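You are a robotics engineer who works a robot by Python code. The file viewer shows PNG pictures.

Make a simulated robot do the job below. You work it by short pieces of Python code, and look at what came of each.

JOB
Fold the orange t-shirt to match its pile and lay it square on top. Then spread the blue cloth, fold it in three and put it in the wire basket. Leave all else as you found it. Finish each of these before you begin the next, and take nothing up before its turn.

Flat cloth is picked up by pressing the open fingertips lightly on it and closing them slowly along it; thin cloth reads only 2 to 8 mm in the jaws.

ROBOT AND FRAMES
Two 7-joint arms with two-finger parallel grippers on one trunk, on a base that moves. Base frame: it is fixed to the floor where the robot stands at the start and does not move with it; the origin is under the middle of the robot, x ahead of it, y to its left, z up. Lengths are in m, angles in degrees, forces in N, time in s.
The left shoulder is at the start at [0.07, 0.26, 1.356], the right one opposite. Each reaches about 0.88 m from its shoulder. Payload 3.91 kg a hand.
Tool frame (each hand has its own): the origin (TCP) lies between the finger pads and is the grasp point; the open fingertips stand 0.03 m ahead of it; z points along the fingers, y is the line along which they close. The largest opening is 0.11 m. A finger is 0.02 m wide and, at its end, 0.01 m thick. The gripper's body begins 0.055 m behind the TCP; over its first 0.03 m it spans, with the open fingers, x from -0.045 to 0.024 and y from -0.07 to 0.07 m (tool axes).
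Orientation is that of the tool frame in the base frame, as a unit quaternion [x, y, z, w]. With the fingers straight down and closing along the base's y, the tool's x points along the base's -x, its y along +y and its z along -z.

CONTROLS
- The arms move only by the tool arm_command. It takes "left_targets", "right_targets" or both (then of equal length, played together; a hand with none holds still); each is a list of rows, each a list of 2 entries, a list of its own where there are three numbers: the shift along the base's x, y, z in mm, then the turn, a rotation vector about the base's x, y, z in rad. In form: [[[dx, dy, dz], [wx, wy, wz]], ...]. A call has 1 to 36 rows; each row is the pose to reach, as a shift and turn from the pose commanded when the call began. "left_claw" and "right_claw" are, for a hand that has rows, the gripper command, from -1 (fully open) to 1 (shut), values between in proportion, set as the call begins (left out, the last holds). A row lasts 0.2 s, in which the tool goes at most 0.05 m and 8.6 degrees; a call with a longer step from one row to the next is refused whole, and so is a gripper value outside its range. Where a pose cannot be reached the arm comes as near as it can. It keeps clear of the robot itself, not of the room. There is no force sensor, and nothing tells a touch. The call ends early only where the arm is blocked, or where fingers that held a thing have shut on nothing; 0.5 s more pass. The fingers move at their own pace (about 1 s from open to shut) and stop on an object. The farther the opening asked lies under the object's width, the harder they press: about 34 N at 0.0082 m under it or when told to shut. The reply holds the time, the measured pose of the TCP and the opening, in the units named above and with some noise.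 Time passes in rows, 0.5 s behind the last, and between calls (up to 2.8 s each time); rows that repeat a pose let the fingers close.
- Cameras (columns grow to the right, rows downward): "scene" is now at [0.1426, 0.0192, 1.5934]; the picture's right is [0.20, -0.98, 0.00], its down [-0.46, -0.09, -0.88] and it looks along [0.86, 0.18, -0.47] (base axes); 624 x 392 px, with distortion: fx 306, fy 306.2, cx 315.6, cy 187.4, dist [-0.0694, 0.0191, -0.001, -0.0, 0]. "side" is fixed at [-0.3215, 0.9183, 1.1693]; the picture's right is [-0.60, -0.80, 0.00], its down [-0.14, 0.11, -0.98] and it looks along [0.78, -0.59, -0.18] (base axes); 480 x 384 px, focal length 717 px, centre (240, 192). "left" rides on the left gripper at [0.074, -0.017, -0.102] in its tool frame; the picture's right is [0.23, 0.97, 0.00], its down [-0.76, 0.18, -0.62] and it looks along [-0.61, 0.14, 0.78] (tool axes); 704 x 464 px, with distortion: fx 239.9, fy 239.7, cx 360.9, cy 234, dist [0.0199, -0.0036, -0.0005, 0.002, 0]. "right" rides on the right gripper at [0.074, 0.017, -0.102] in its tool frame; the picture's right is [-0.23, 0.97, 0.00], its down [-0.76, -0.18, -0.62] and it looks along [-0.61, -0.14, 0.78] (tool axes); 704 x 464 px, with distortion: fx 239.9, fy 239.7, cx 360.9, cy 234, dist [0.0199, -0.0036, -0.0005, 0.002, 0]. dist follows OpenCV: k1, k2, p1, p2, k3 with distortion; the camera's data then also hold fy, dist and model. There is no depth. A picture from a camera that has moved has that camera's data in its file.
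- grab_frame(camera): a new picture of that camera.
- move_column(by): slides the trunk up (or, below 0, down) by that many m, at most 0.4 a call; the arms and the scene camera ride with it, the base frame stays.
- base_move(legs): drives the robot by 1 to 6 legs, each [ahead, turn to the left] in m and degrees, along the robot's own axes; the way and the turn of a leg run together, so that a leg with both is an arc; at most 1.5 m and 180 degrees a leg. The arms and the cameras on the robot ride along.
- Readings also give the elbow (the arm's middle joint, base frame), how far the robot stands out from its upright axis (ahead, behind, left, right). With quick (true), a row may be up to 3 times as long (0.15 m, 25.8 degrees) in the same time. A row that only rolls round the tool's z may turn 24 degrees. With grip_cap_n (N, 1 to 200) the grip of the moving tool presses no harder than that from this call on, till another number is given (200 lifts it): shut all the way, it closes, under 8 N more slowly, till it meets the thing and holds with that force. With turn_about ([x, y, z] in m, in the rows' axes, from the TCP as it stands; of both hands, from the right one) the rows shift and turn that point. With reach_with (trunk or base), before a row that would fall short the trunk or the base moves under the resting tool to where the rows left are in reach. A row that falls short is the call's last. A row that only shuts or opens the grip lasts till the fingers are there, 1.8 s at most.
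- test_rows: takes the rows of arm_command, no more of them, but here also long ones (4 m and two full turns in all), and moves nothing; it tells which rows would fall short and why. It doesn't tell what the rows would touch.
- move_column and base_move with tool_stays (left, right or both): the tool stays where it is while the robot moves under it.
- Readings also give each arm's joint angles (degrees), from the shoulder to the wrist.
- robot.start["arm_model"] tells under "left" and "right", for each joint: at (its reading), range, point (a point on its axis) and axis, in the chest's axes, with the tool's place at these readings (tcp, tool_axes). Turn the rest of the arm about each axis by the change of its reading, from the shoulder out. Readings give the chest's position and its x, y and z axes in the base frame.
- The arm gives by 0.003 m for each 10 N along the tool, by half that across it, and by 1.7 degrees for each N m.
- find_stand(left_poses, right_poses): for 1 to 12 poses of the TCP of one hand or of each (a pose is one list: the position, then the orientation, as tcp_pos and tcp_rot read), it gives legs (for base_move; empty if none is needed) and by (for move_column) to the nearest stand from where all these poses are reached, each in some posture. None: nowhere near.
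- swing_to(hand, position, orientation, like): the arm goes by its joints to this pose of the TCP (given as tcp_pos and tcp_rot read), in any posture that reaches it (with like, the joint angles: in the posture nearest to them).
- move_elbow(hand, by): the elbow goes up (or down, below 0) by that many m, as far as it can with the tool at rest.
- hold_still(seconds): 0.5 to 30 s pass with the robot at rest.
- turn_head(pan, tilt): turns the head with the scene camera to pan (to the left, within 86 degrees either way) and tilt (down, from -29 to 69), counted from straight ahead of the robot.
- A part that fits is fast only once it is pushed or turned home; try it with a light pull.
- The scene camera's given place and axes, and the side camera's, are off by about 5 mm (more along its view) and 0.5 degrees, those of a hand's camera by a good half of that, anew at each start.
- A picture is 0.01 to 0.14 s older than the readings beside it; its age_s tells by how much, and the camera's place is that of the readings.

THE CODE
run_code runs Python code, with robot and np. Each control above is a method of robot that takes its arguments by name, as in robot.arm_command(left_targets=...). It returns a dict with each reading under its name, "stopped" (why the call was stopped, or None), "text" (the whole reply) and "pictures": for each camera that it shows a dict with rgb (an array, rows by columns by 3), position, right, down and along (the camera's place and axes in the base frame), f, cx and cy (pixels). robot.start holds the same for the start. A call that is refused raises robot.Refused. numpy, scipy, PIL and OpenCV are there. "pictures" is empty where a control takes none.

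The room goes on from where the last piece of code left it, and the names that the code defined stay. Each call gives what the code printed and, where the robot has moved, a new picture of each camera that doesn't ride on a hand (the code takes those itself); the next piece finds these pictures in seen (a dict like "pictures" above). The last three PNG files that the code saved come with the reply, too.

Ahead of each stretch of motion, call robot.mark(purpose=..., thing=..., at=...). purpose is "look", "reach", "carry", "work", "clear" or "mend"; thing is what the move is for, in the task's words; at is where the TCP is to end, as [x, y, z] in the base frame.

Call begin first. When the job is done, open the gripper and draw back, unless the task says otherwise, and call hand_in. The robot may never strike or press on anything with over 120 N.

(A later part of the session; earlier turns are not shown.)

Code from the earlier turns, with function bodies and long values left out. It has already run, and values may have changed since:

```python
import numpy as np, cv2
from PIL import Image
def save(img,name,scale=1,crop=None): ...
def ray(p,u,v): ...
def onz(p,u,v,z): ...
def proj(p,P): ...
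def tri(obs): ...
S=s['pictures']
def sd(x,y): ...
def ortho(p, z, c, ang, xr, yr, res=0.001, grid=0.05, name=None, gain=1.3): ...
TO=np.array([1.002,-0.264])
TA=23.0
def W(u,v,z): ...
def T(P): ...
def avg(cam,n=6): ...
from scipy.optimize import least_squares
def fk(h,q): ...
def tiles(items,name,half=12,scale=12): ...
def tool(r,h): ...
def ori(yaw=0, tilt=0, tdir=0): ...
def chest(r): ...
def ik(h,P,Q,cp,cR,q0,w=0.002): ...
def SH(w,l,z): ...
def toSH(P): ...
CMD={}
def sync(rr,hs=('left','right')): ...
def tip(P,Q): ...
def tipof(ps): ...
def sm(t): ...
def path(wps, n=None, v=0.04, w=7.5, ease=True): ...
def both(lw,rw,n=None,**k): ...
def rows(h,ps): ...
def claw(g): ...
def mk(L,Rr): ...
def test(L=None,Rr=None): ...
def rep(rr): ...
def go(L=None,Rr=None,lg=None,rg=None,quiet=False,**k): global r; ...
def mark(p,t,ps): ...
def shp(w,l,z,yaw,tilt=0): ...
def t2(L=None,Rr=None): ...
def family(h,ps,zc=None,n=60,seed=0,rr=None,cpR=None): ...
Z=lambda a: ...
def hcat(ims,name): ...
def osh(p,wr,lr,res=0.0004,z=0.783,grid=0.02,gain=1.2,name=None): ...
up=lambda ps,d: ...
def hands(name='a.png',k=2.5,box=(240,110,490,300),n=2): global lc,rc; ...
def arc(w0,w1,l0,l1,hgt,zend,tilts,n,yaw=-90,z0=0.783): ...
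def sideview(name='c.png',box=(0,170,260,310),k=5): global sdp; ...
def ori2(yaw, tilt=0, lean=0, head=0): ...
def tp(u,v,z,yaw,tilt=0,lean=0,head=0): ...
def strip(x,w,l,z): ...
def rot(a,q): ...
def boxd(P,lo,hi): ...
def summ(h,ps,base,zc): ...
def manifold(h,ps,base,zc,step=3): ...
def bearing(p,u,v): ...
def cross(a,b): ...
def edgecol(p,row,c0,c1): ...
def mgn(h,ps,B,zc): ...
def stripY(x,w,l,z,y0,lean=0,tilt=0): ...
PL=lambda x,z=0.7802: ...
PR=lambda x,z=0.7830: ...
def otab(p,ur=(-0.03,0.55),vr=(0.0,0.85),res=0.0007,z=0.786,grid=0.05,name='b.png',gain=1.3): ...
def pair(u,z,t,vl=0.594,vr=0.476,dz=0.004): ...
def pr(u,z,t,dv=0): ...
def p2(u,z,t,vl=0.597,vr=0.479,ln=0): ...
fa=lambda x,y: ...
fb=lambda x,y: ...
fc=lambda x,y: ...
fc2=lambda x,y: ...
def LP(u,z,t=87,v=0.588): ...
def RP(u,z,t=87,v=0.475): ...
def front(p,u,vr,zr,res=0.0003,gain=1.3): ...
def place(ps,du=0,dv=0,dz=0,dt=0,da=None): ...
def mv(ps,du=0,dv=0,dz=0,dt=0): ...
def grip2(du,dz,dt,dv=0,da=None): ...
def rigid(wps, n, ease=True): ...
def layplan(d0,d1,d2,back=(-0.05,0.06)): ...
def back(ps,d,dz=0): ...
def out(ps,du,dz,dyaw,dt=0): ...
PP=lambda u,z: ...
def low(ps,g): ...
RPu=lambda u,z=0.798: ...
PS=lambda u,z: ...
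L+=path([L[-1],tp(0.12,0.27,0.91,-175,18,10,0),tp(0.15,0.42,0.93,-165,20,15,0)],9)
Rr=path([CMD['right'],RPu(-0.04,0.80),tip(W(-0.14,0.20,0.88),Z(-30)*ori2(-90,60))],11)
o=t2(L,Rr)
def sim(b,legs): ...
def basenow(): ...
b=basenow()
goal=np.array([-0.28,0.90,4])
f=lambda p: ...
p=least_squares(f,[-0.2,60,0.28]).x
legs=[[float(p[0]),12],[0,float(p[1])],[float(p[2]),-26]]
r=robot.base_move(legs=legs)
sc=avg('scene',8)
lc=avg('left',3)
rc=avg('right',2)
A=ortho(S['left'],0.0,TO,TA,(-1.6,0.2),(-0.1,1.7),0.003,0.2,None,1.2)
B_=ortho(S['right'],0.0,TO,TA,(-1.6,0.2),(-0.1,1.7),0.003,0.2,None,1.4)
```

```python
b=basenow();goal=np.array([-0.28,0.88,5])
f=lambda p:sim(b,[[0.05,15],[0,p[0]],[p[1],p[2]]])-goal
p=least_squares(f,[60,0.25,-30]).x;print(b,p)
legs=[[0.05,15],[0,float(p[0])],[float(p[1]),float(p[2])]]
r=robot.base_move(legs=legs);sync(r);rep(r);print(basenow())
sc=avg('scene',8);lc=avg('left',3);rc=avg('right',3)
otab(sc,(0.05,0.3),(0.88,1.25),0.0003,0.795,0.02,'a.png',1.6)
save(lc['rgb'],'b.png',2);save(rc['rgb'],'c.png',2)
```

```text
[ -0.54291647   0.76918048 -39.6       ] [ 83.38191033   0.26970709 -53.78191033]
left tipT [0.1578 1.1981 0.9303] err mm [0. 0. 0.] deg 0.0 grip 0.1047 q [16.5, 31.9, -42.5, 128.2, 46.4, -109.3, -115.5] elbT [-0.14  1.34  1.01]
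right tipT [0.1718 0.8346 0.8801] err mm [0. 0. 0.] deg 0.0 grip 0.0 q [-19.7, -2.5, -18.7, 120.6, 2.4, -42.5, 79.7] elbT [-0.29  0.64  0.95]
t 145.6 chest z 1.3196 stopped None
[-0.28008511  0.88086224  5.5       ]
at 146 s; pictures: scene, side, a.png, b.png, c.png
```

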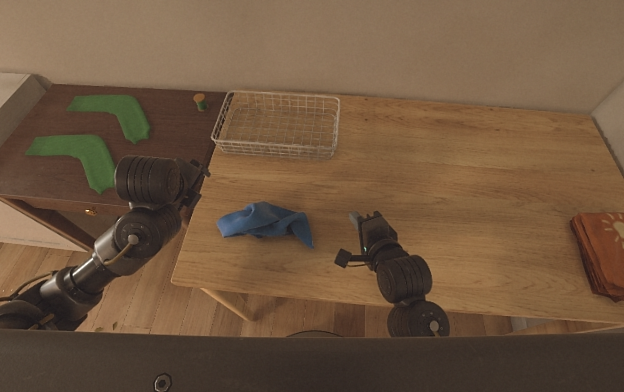

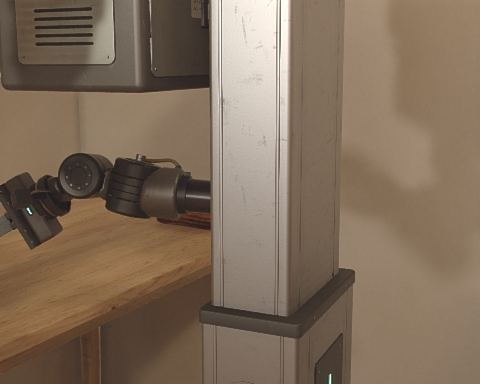

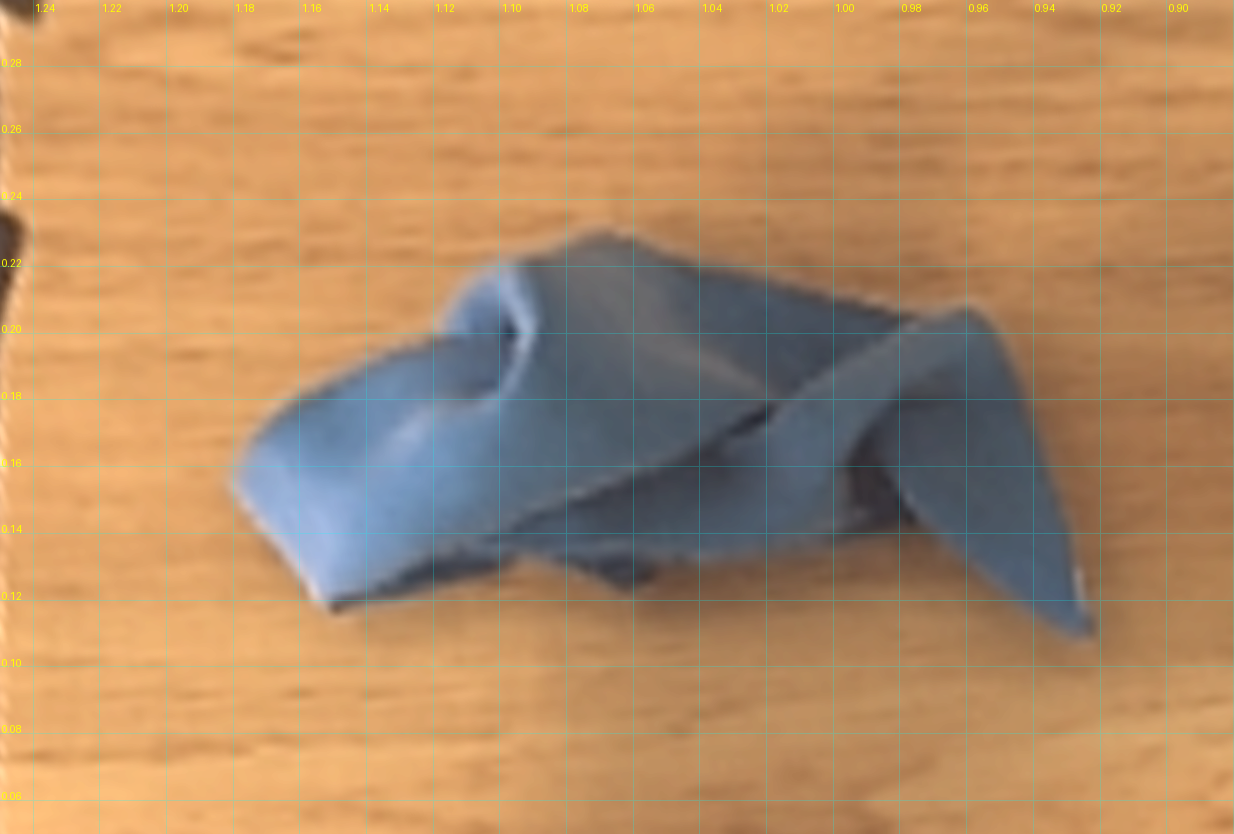

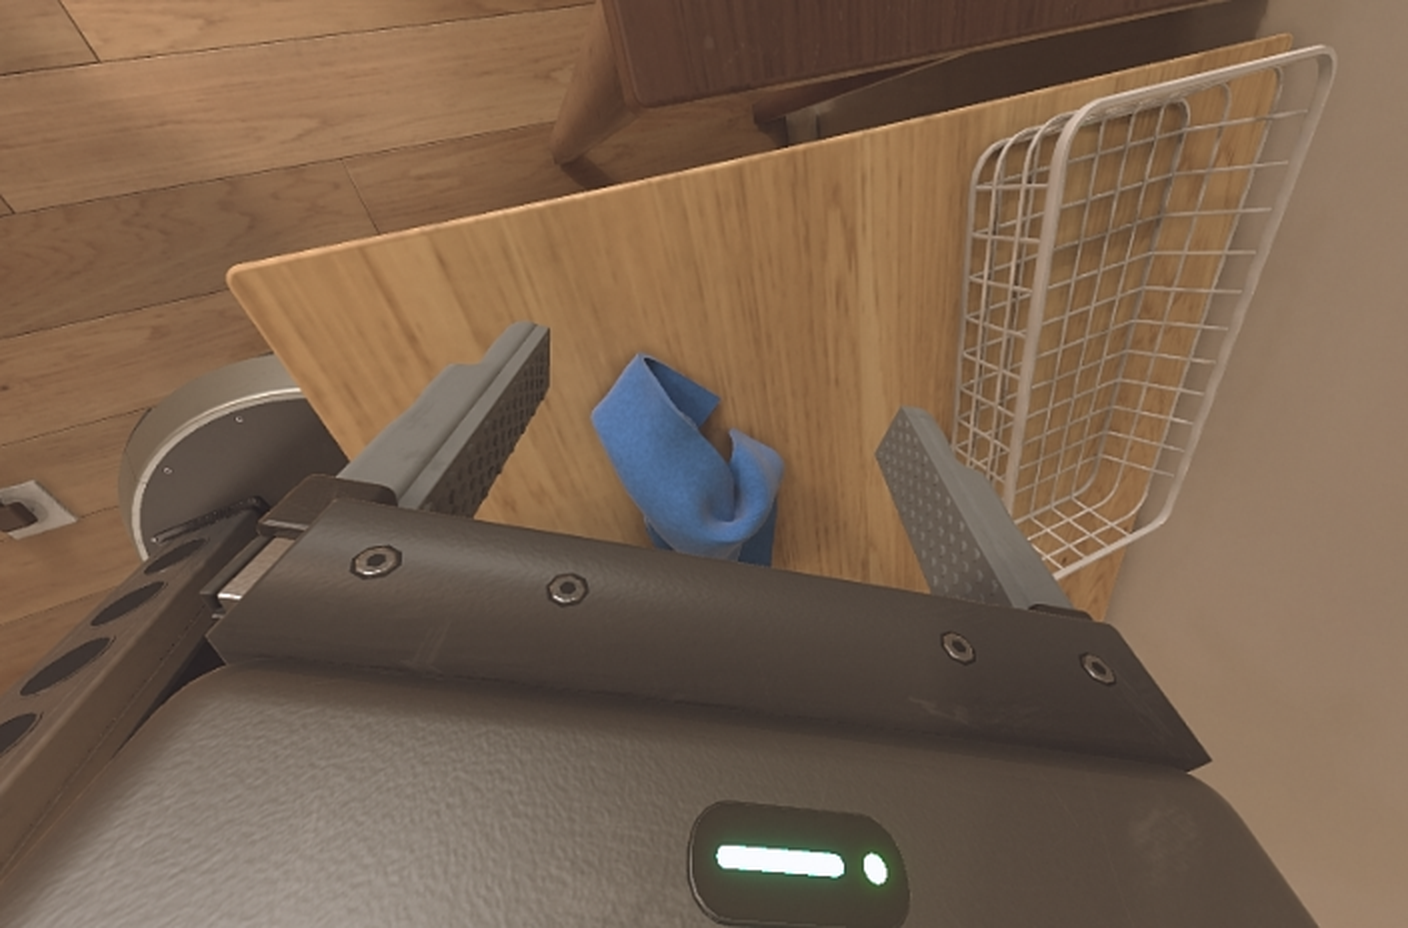

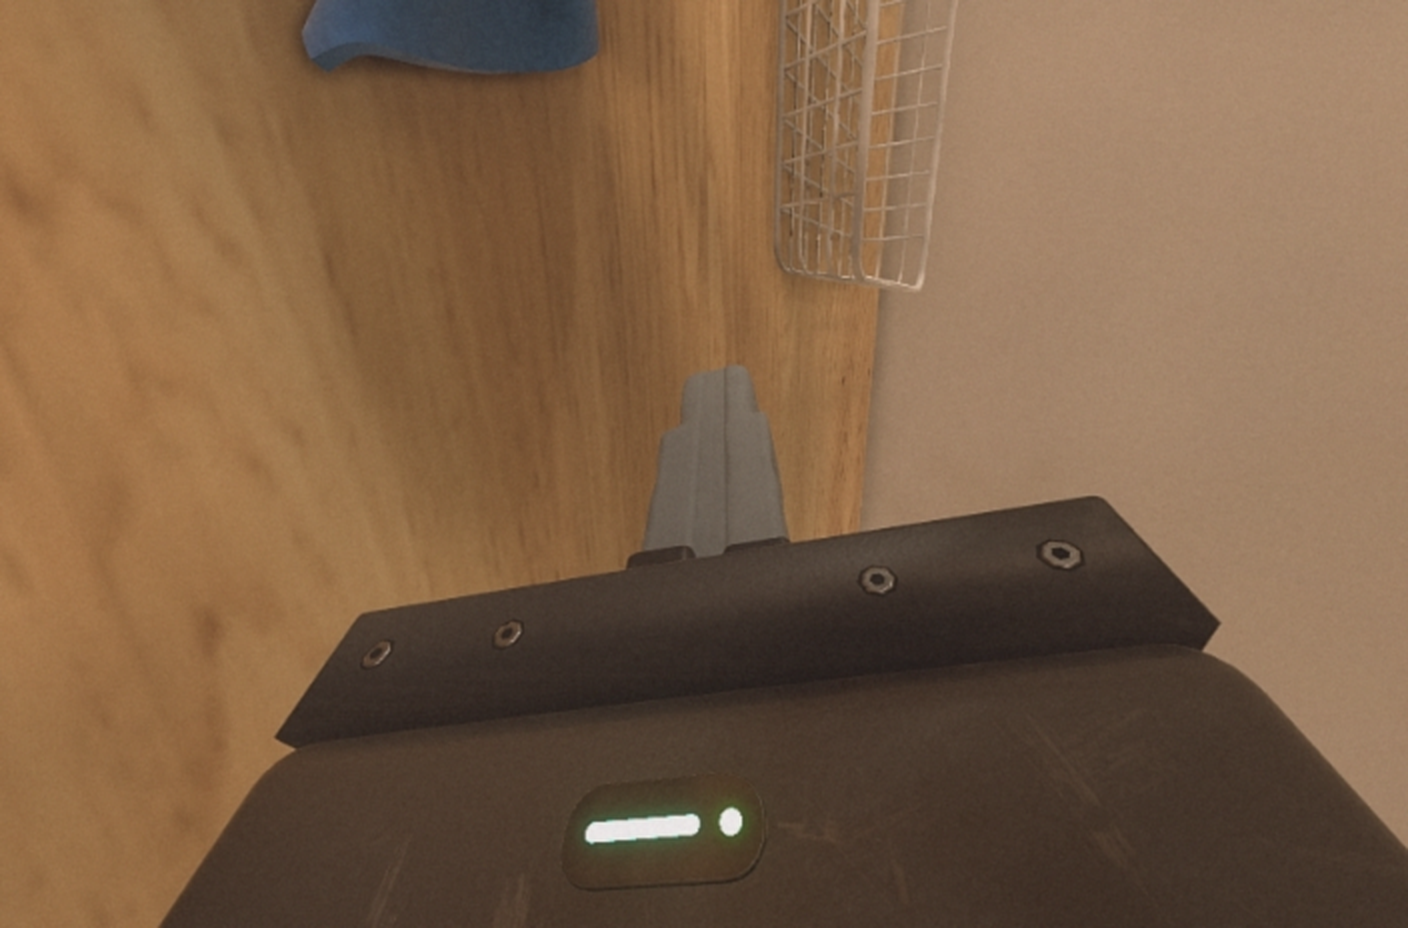

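```python
lc5,rc5,sc5=avg('left',5),avg('right',5),sc
save(np.clip(lc5['rgb']*1.5,0,255).astype(np.uint8),'a.png',9,(280,165,410,290))
save(np.clip(rc5['rgb']*1.8,0,255).astype(np.uint8),'b.png',7,(140,0,320,50))
hcat([otab(lc5,(0.08,0.28),(1.0,1.24),0.0004,0.785,0.02,None,1.4),otab(sc5,(0.08,0.28),(0.9,1.24),0.0004,0.785,0.02,None,1.7)],'c.png')
```

```text
at 146 s; pictures: a.png, b.png, c.png
```

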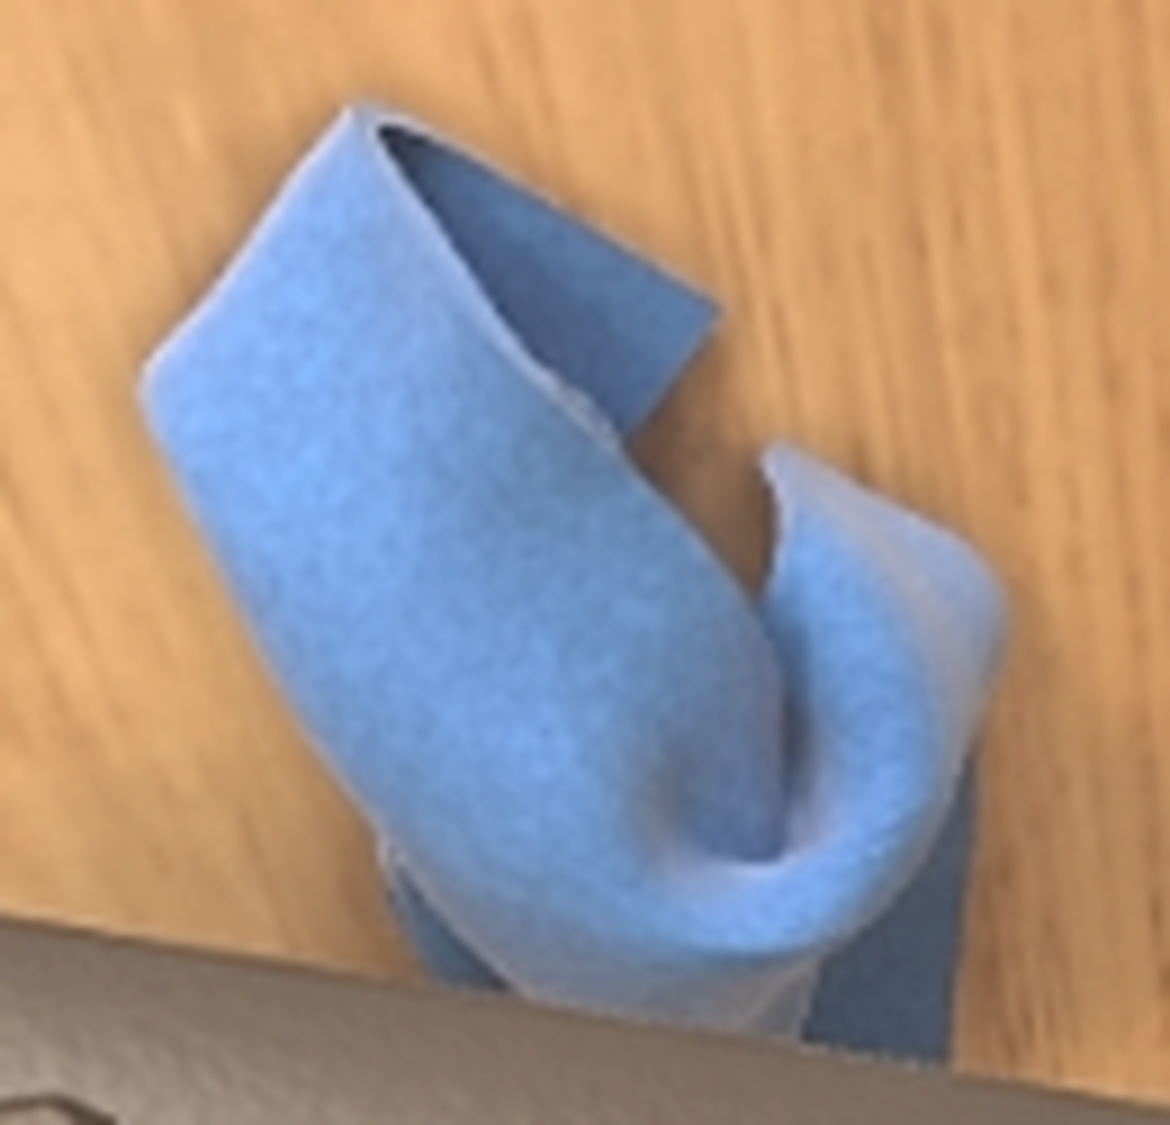

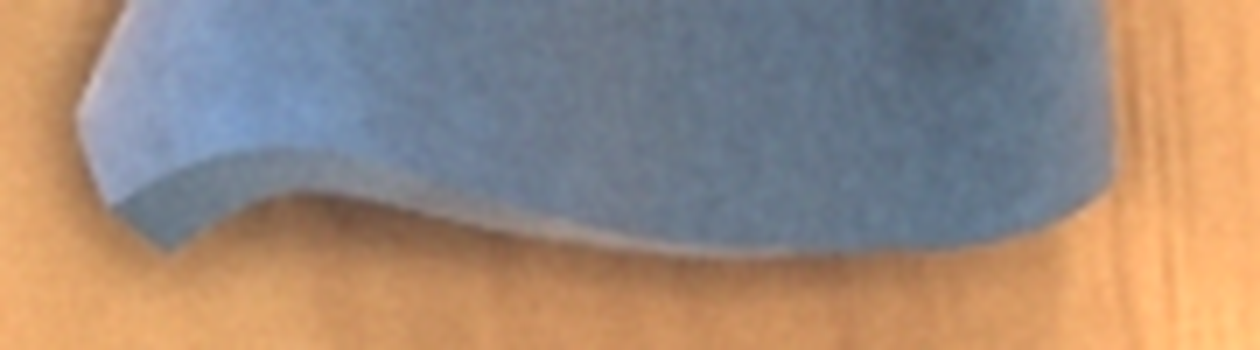

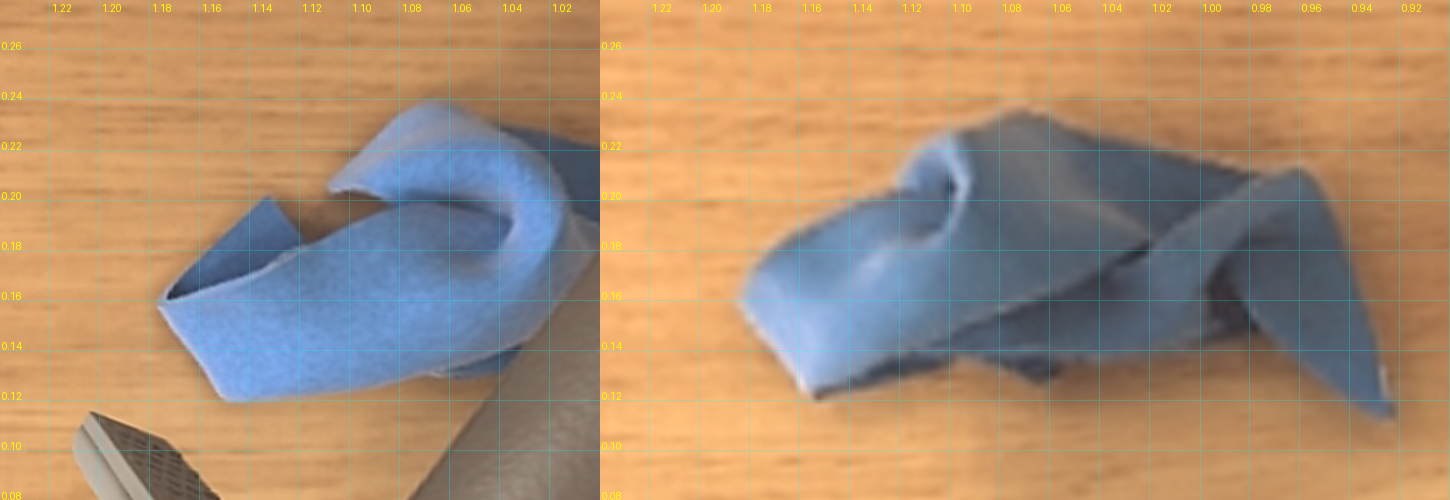

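```python
X,e=tri([(sc5,*proj(sc5,W(0.115,0.925,0.785))[0]),(rc5,140+168/7,252/7)]);print(T(X),e)
CP=lambda u,v,z:tp(u,v,z,0,18,0,30)
Rr=path([CMD['right'],tp(0.13,0.89,0.865,-40,35,0,28),CP(0.122,0.93,0.83)])
o=t2(None,Rr+[CP(0.132,0.935,0.783),tp(0.16,0.88,0.95,0,45,0,30),tp(0.26,0.80,1.22,0,80,0,25)])
if 'every row' in o['text']:
    mark('reach','blue cloth',CP(0.132,0.935,0.783))
    go(None,Rr,rg=0.055)
    rc=avg('right',3);save(np.clip(rc['rgb']*1.4,0,255).astype(np.uint8),'a.png',3,(180,50,560,330))
    otab(rc,(0.06,0.24),(0.86,1.04),0.0003,0.783,0.02,'b.png',1.5)
```

```text
[0.12265961 0.92512114 0.77320297] [array([ 0.3, -1.2]), array([-7. , -2.6])]
right hand would fall short: row 19 (row 19: joint 4 at its end (1 is at the shoulder); short by 0.094 m and 13.0 degrees; the last pose is in reach with the trunk moved by 0.05 m; with reach_with the robot looks for a place from which the rows are in reach)
at 146 s; pictures: scene, side
```

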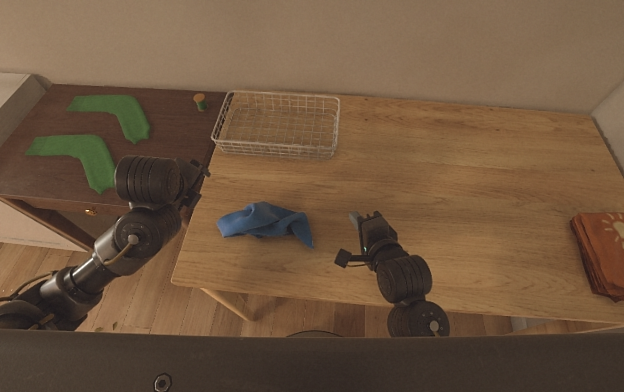

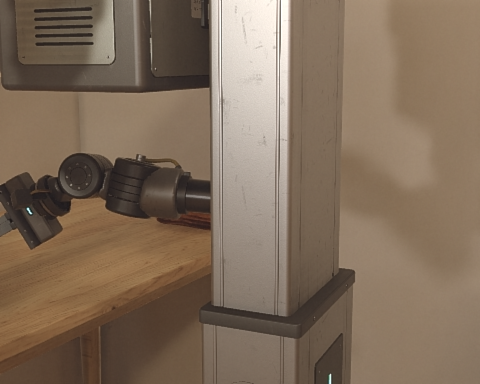

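```python
o=t2(None,Rr+[CP(0.132,0.935,0.783),tp(0.18,0.88,0.95,0,45,0,30),tp(0.35,0.78,1.22,0,75,0,20)])
if 'every row' in o['text']:
    mark('reach','blue cloth',CP(0.132,0.935,0.783))
    go(None,Rr,rg=0.055)
    rc=avg('right',3);save(np.clip(rc['rgb']*1.4,0,255).astype(np.uint8),'a.png',3,(180,50,560,330))
    otab(rc,(0.06,0.24),(0.86,1.04),0.0003,0.783,0.02,'b.png',1.5)
```

```text
every row is in reach
left tipT [0.1576 1.1984 0.9304] err mm [-0.2  0.3  0.1] deg 0.0 grip 0.1047 q [16.5, 31.9, -42.5, 128.2, 46.3, -109.4, -115.5] elbT [-0.14  1.34  1.01]
right tipT [0.1214 0.93   0.83  ] err mm [-0.5 -0.   0.1] deg 0.3 grip 0.0548 q [13.0, 2.8, -57.5, 106.5, 25.7, -96.6, 8.4] elbT [-0.09  0.64  0.95]
t 150.8 chest z 1.3195 stopped None
at 151 s; pictures: scene, side, a.png, b.png
```

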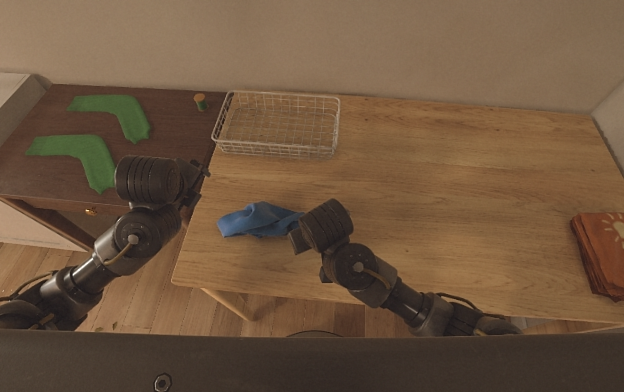

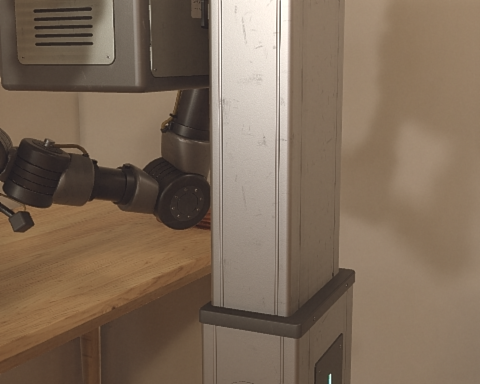

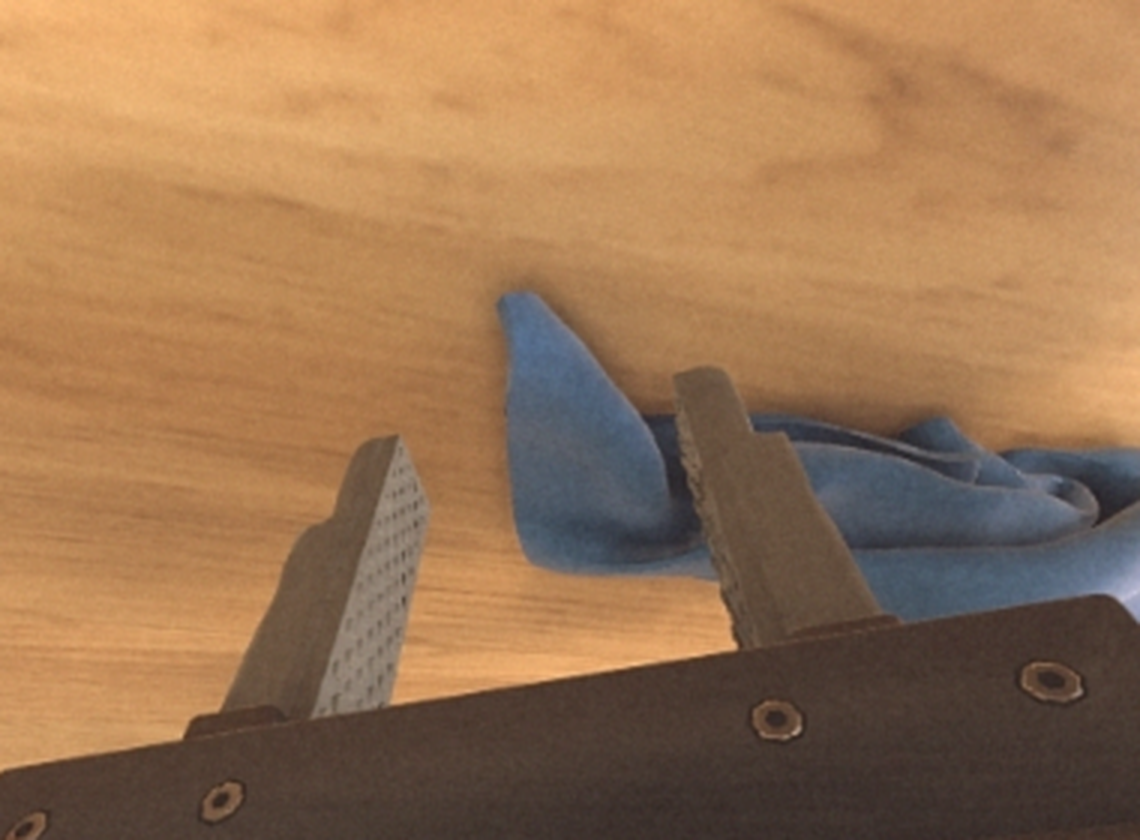

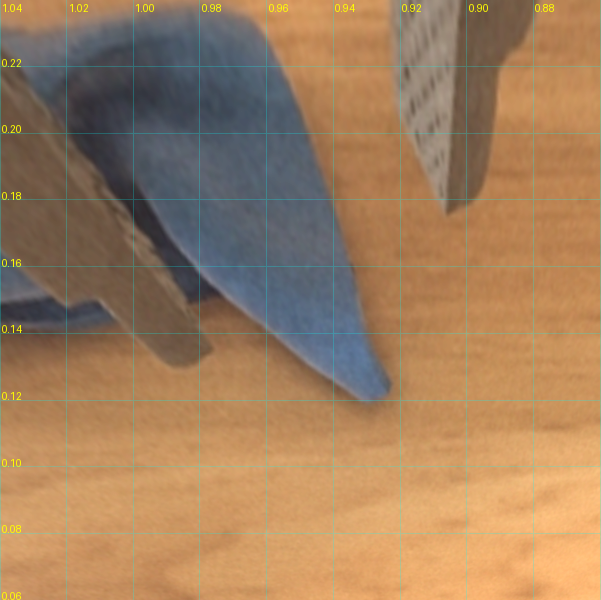

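```python
CG=CP(0.138,0.937,0.7828)
go(None,path([CMD['right'],up(CG,0.02),CG],5))
go(None,[CG]*2,rg=0.0,grip_cap_n=20)
r=robot.hold_still(seconds=0.5);rep(r)
rc=avg('right',2);save(np.clip(rc['rgb']*1.4,0,255).astype(np.uint8),'a.png',4,(240,100,500,300))
```

```text
left tipT [0.1574 1.1983 0.9305] err mm [-0.3  0.2  0.2] deg 0.0 grip 0.1047 q [16.5, 31.9, -42.5, 128.2, 46.3, -109.4, -115.5] elbT [-0.14  1.34  1.01]
right tipT [0.1374 0.9375 0.7834] err mm [-0.5  0.4  0.6] deg 0.3 grip 0.0548 q [9.3, -1.2, -51.1, 96.5, 23.9, -86.8, 3.1] elbT [-0.11  0.67  0.95]
t 152.2 chest z 1.3196 stopped None
left tipT [0.1574 1.1982 0.9305] err mm [-0.4  0.2  0.2] deg 0.0 grip 0.1047 q [16.5, 31.9, -42.5, 128.2, 46.4, -109.4, -115.5] elbT [-0.14  1.34  1.01]
right tipT [0.1376 0.9371 0.7833] err mm [-0.3  0.1  0.5] deg 0.1 grip 0.0099 q [9.5, -1.1, -51.4, 96.4, 24.0, -86.9, 3.3] elbT [-0.11  0.67  0.95]
t 154.7 chest z 1.3195 stopped None
left tipT [0.1574 1.1982 0.9305] err mm [-0.4  0.2  0.2] deg 0.0 grip 0.1047 q [16.5, 31.9, -42.5, 128.2, 46.4, -109.4, -115.5] elbT [-0.14  1.34  1.01]
right tipT [0.1376 0.9371 0.7833] err mm [-0.3  0.1  0.5] deg 0.1 grip 0.0099 q [9.6, -1.1, -51.5, 96.4, 24.0, -86.9, 3.4] elbT [-0.11  0.67  0.95]
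t 155.2 chest z 1.3195 stopped None
at 155 s; pictures: scene, side, a.png
```

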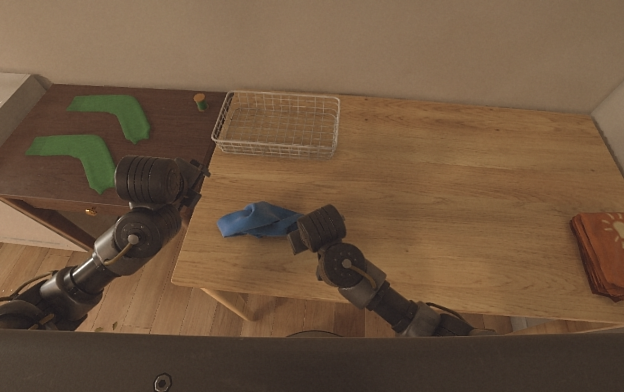

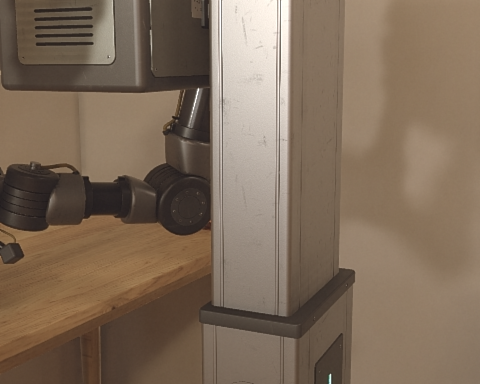

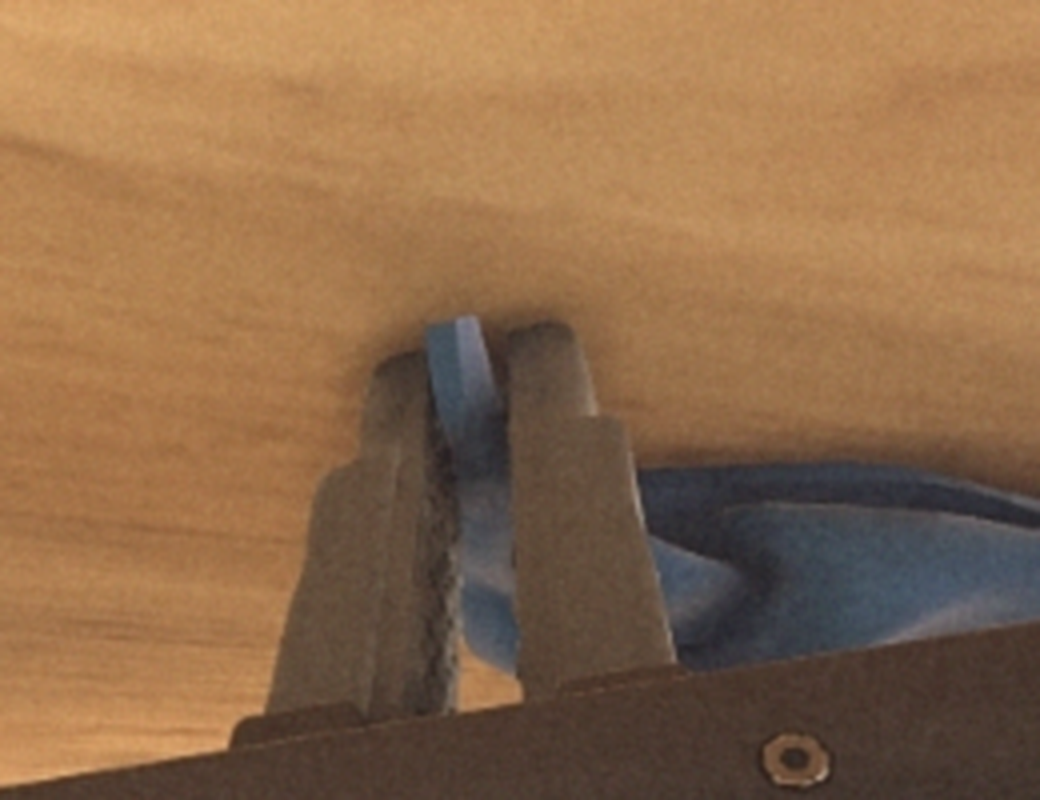

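```python
for tl in(45,55,70):
    Rr=path([CG,tp(0.145,0.935,0.85,0,22,0,30),tp(0.21,0.90,1.02,0,tl*0.75,0,28),tp(0.33,0.82,1.21,0,tl,0,22)],v=0.035)
    o=t2(None,Rr)
    if 'every row' in o['text']: break
if 'every row' in o['text']:
    mark('work','blue cloth',Rr[-1])
    go(None,Rr+[Rr[-1]]*2)
    sc=avg('scene',2);sc=avg('scene',4);rc=avg('right',2);lc=avg('left',2)
    save(np.clip(sc['rgb']*1.6,0,255).astype(np.uint8),'a.png',5,(270,20,470,240))
    save(np.clip(rc['rgb']*1.4,0,255).astype(np.uint8),'b.png',1.7)
    save(np.clip(lc['rgb']*1.2,0,255).astype(np.uint8),'c.png',1.5)
```

```text
right hand would fall short: row 8, 9, 10, 11, 12, 13, 14, 15, 16, 17 (row 8: the arm would meet the robot's body; short by 0.014 m and 1.0 degrees; another posture of the arm reaches the last pose; with reach_with the robot looks for a place from which the rows are in reach)
right hand would fall short: row 13, 14, 15, 16, 17 (row 13: the arm would meet the robot's body; short by 0.02 m and 1.0 degrees; another posture of the arm reaches the last pose; with reach_with the robot looks for a place from which the rows are in reach)
every row is in reach
left tipT [0.1575 1.1982 0.9304] err mm [-0.3  0.1  0.1] deg 0.0 grip 0.1047 q [16.5, 31.9, -42.5, 128.2, 46.4, -109.3, -115.5] elbT [-0.14  1.34  1.01]
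right tipT [0.3299 0.8199 1.2098] err mm [-0.1 -0.2 -0.3] deg 0.2 grip 0.009 q [41.1, 13.5, -44.7, 130.8, 54.3, -90.6, -15.9] elbT [0.08 0.58 1.05]
t 159.7 chest z 1.3196 stopped None
at 165 s; pictures: scene, side, a.png, b.png, c.png
```

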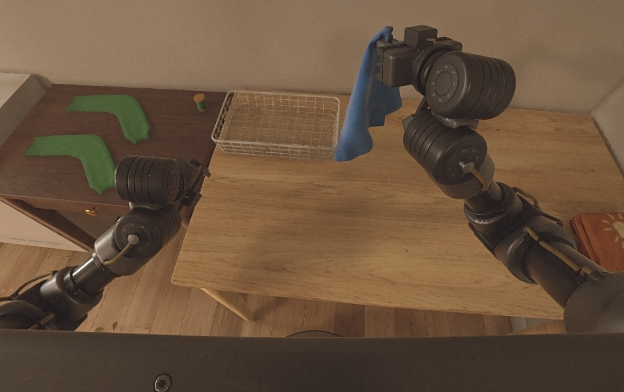

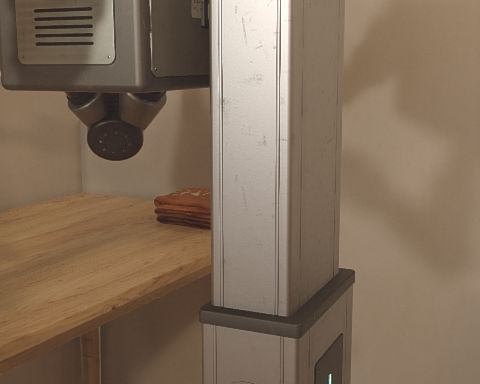

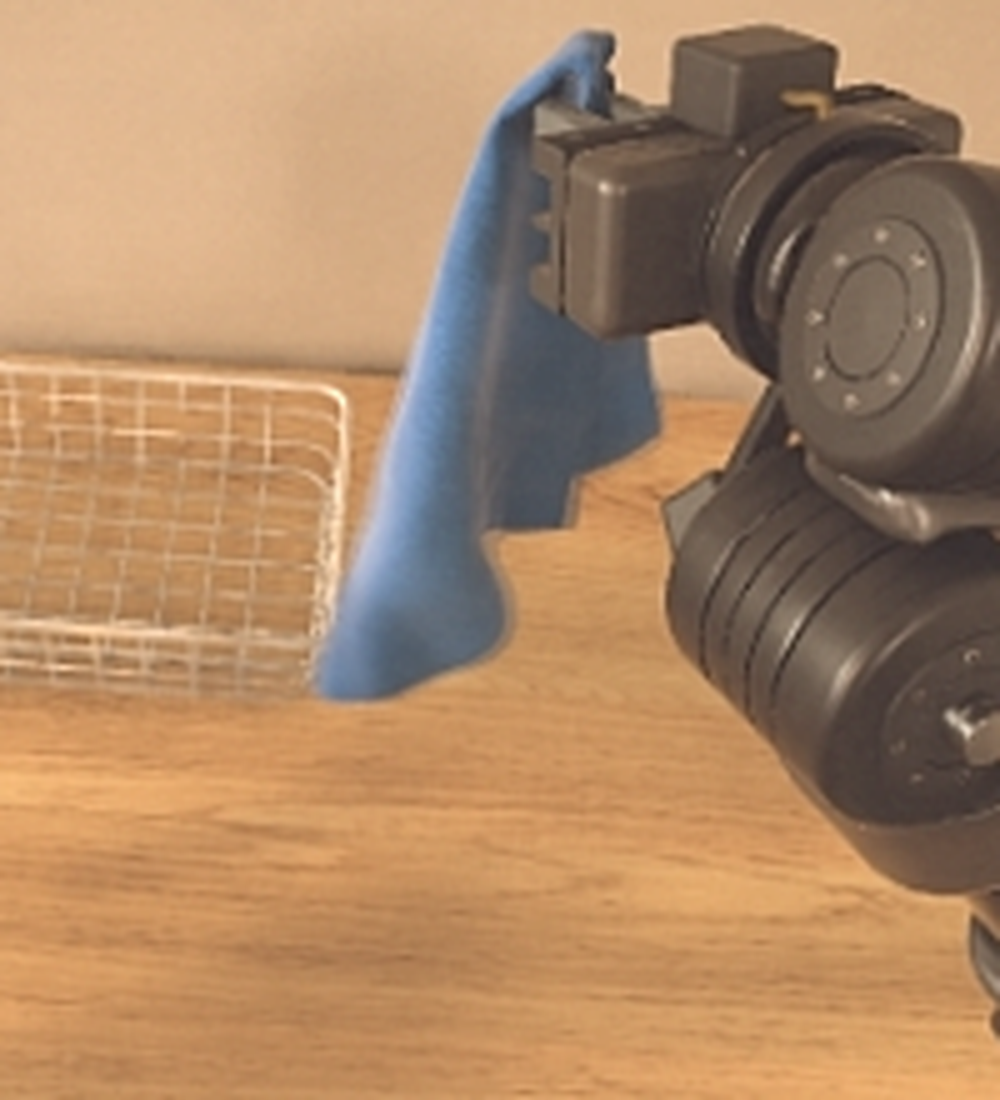

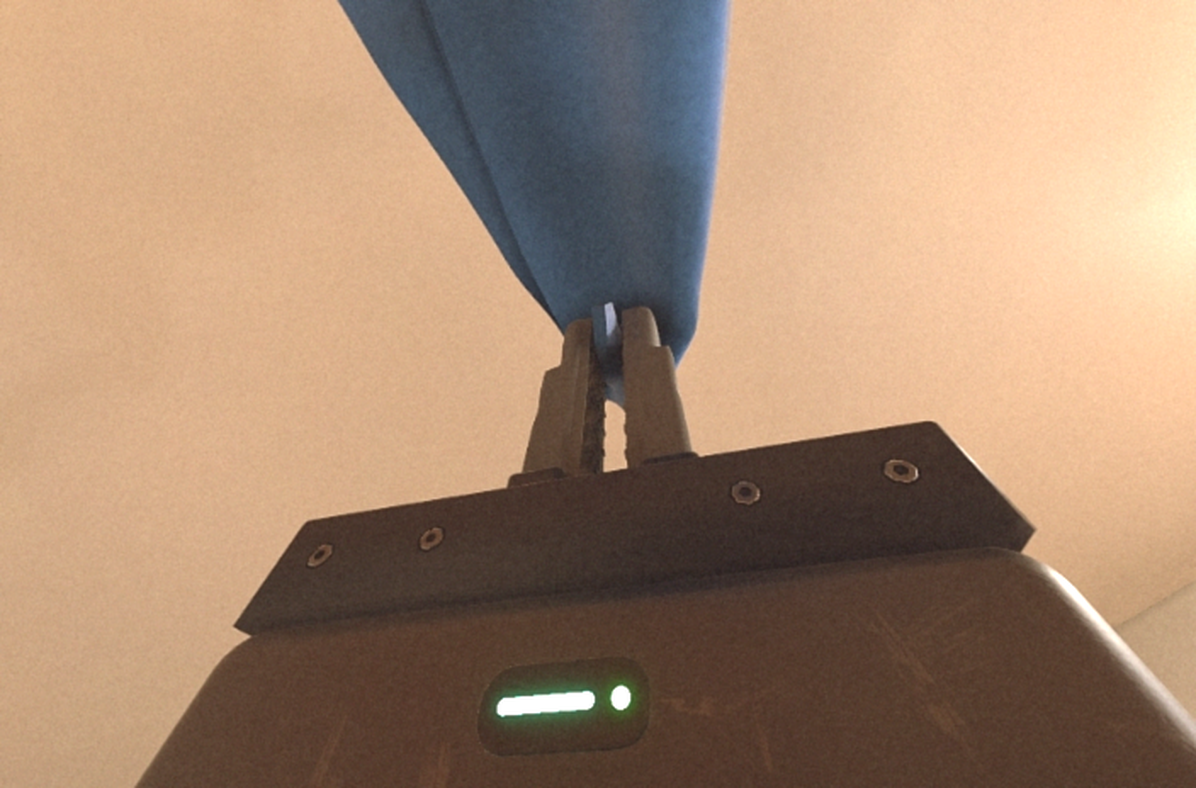

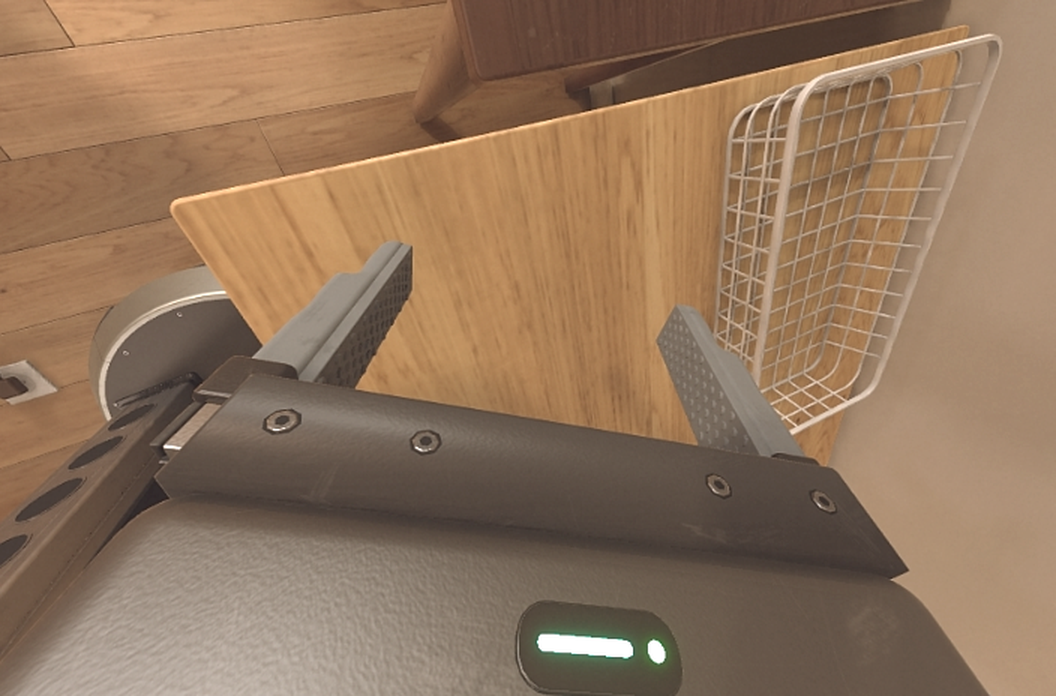

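```python
sc=avg('scene',4)
save(sc['rgb'],'s.png',2)
print(r.keys())
```

```text
dict_keys(['stopped', 'text', 'time_s', 'left_tcp_pos', 'left_tcp_rot', 'left_grip_width', 'left_joint angles', 'left_elbow', 'right_tcp_pos', 'right_tcp_rot', 'right_grip_width', 'right_joint angles', 'right_elbow', "right joints allow a turn about the tool's z of", 'trunk travel left (down, up)', 'robot x, y, heading', 'stands out', 'chest position', 'chest axes', 'head pan, tilt', 'pictures'])
at 166 s; pictures: s.png
```

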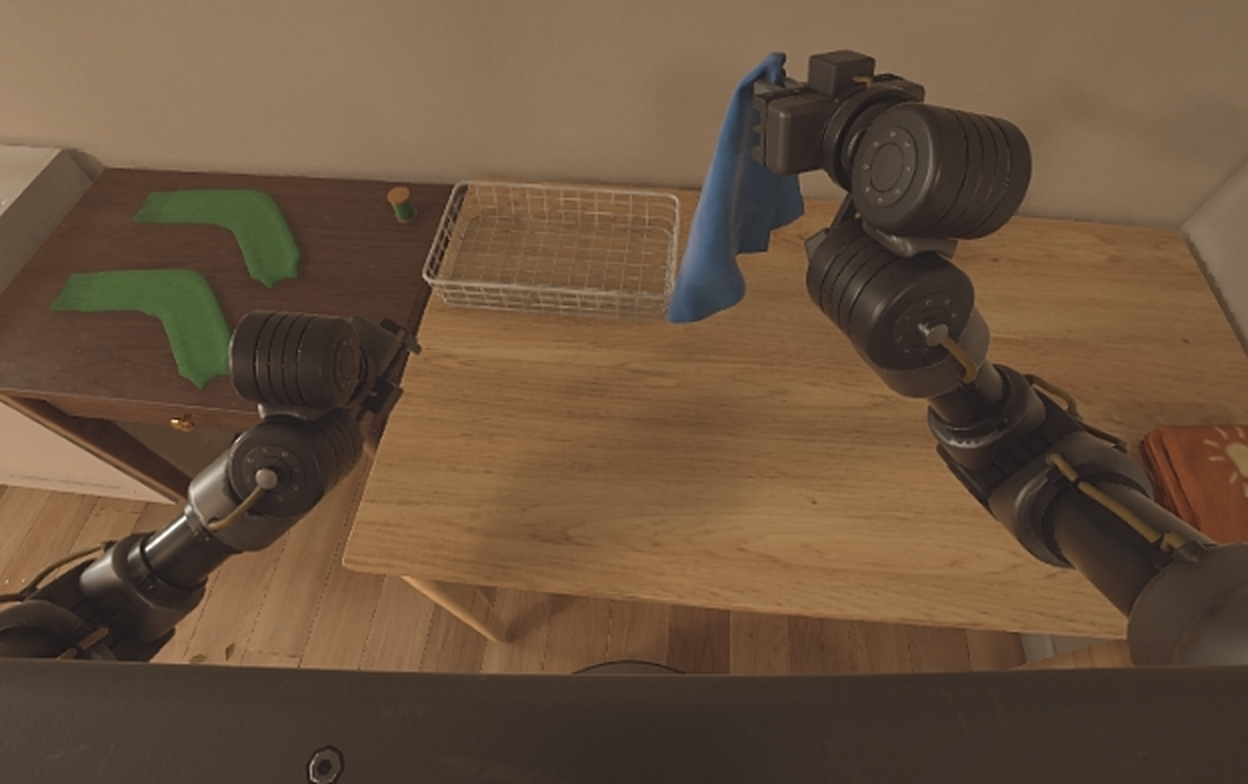

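```python
sc=avg('scene',8)
save(np.clip(sc['rgb']*1.6,0,255).astype(np.uint8),'s.png',6,(315,15,430,175))
lc=avg('left',3);rc=avg('right',3)
hcat([Image.fromarray(np.clip(lc['rgb']*1.3,0,255).astype(np.uint8)),Image.fromarray(np.clip(rc['rgb']*1.5,0,255).astype(np.uint8))],'a.png')
sd=avg('side',3);save(sd['rgb'],'b.png',2)
print(T(sc['position']),T(lc['position']),T(rc['position']))
```

```text
[-0.16159023  0.8912917   1.5131    ] [0.11320818 1.25536116 1.0658    ] [0.18531604 0.77977998 1.1853    ]
at 166 s; pictures: s.png, a.png, b.png
```

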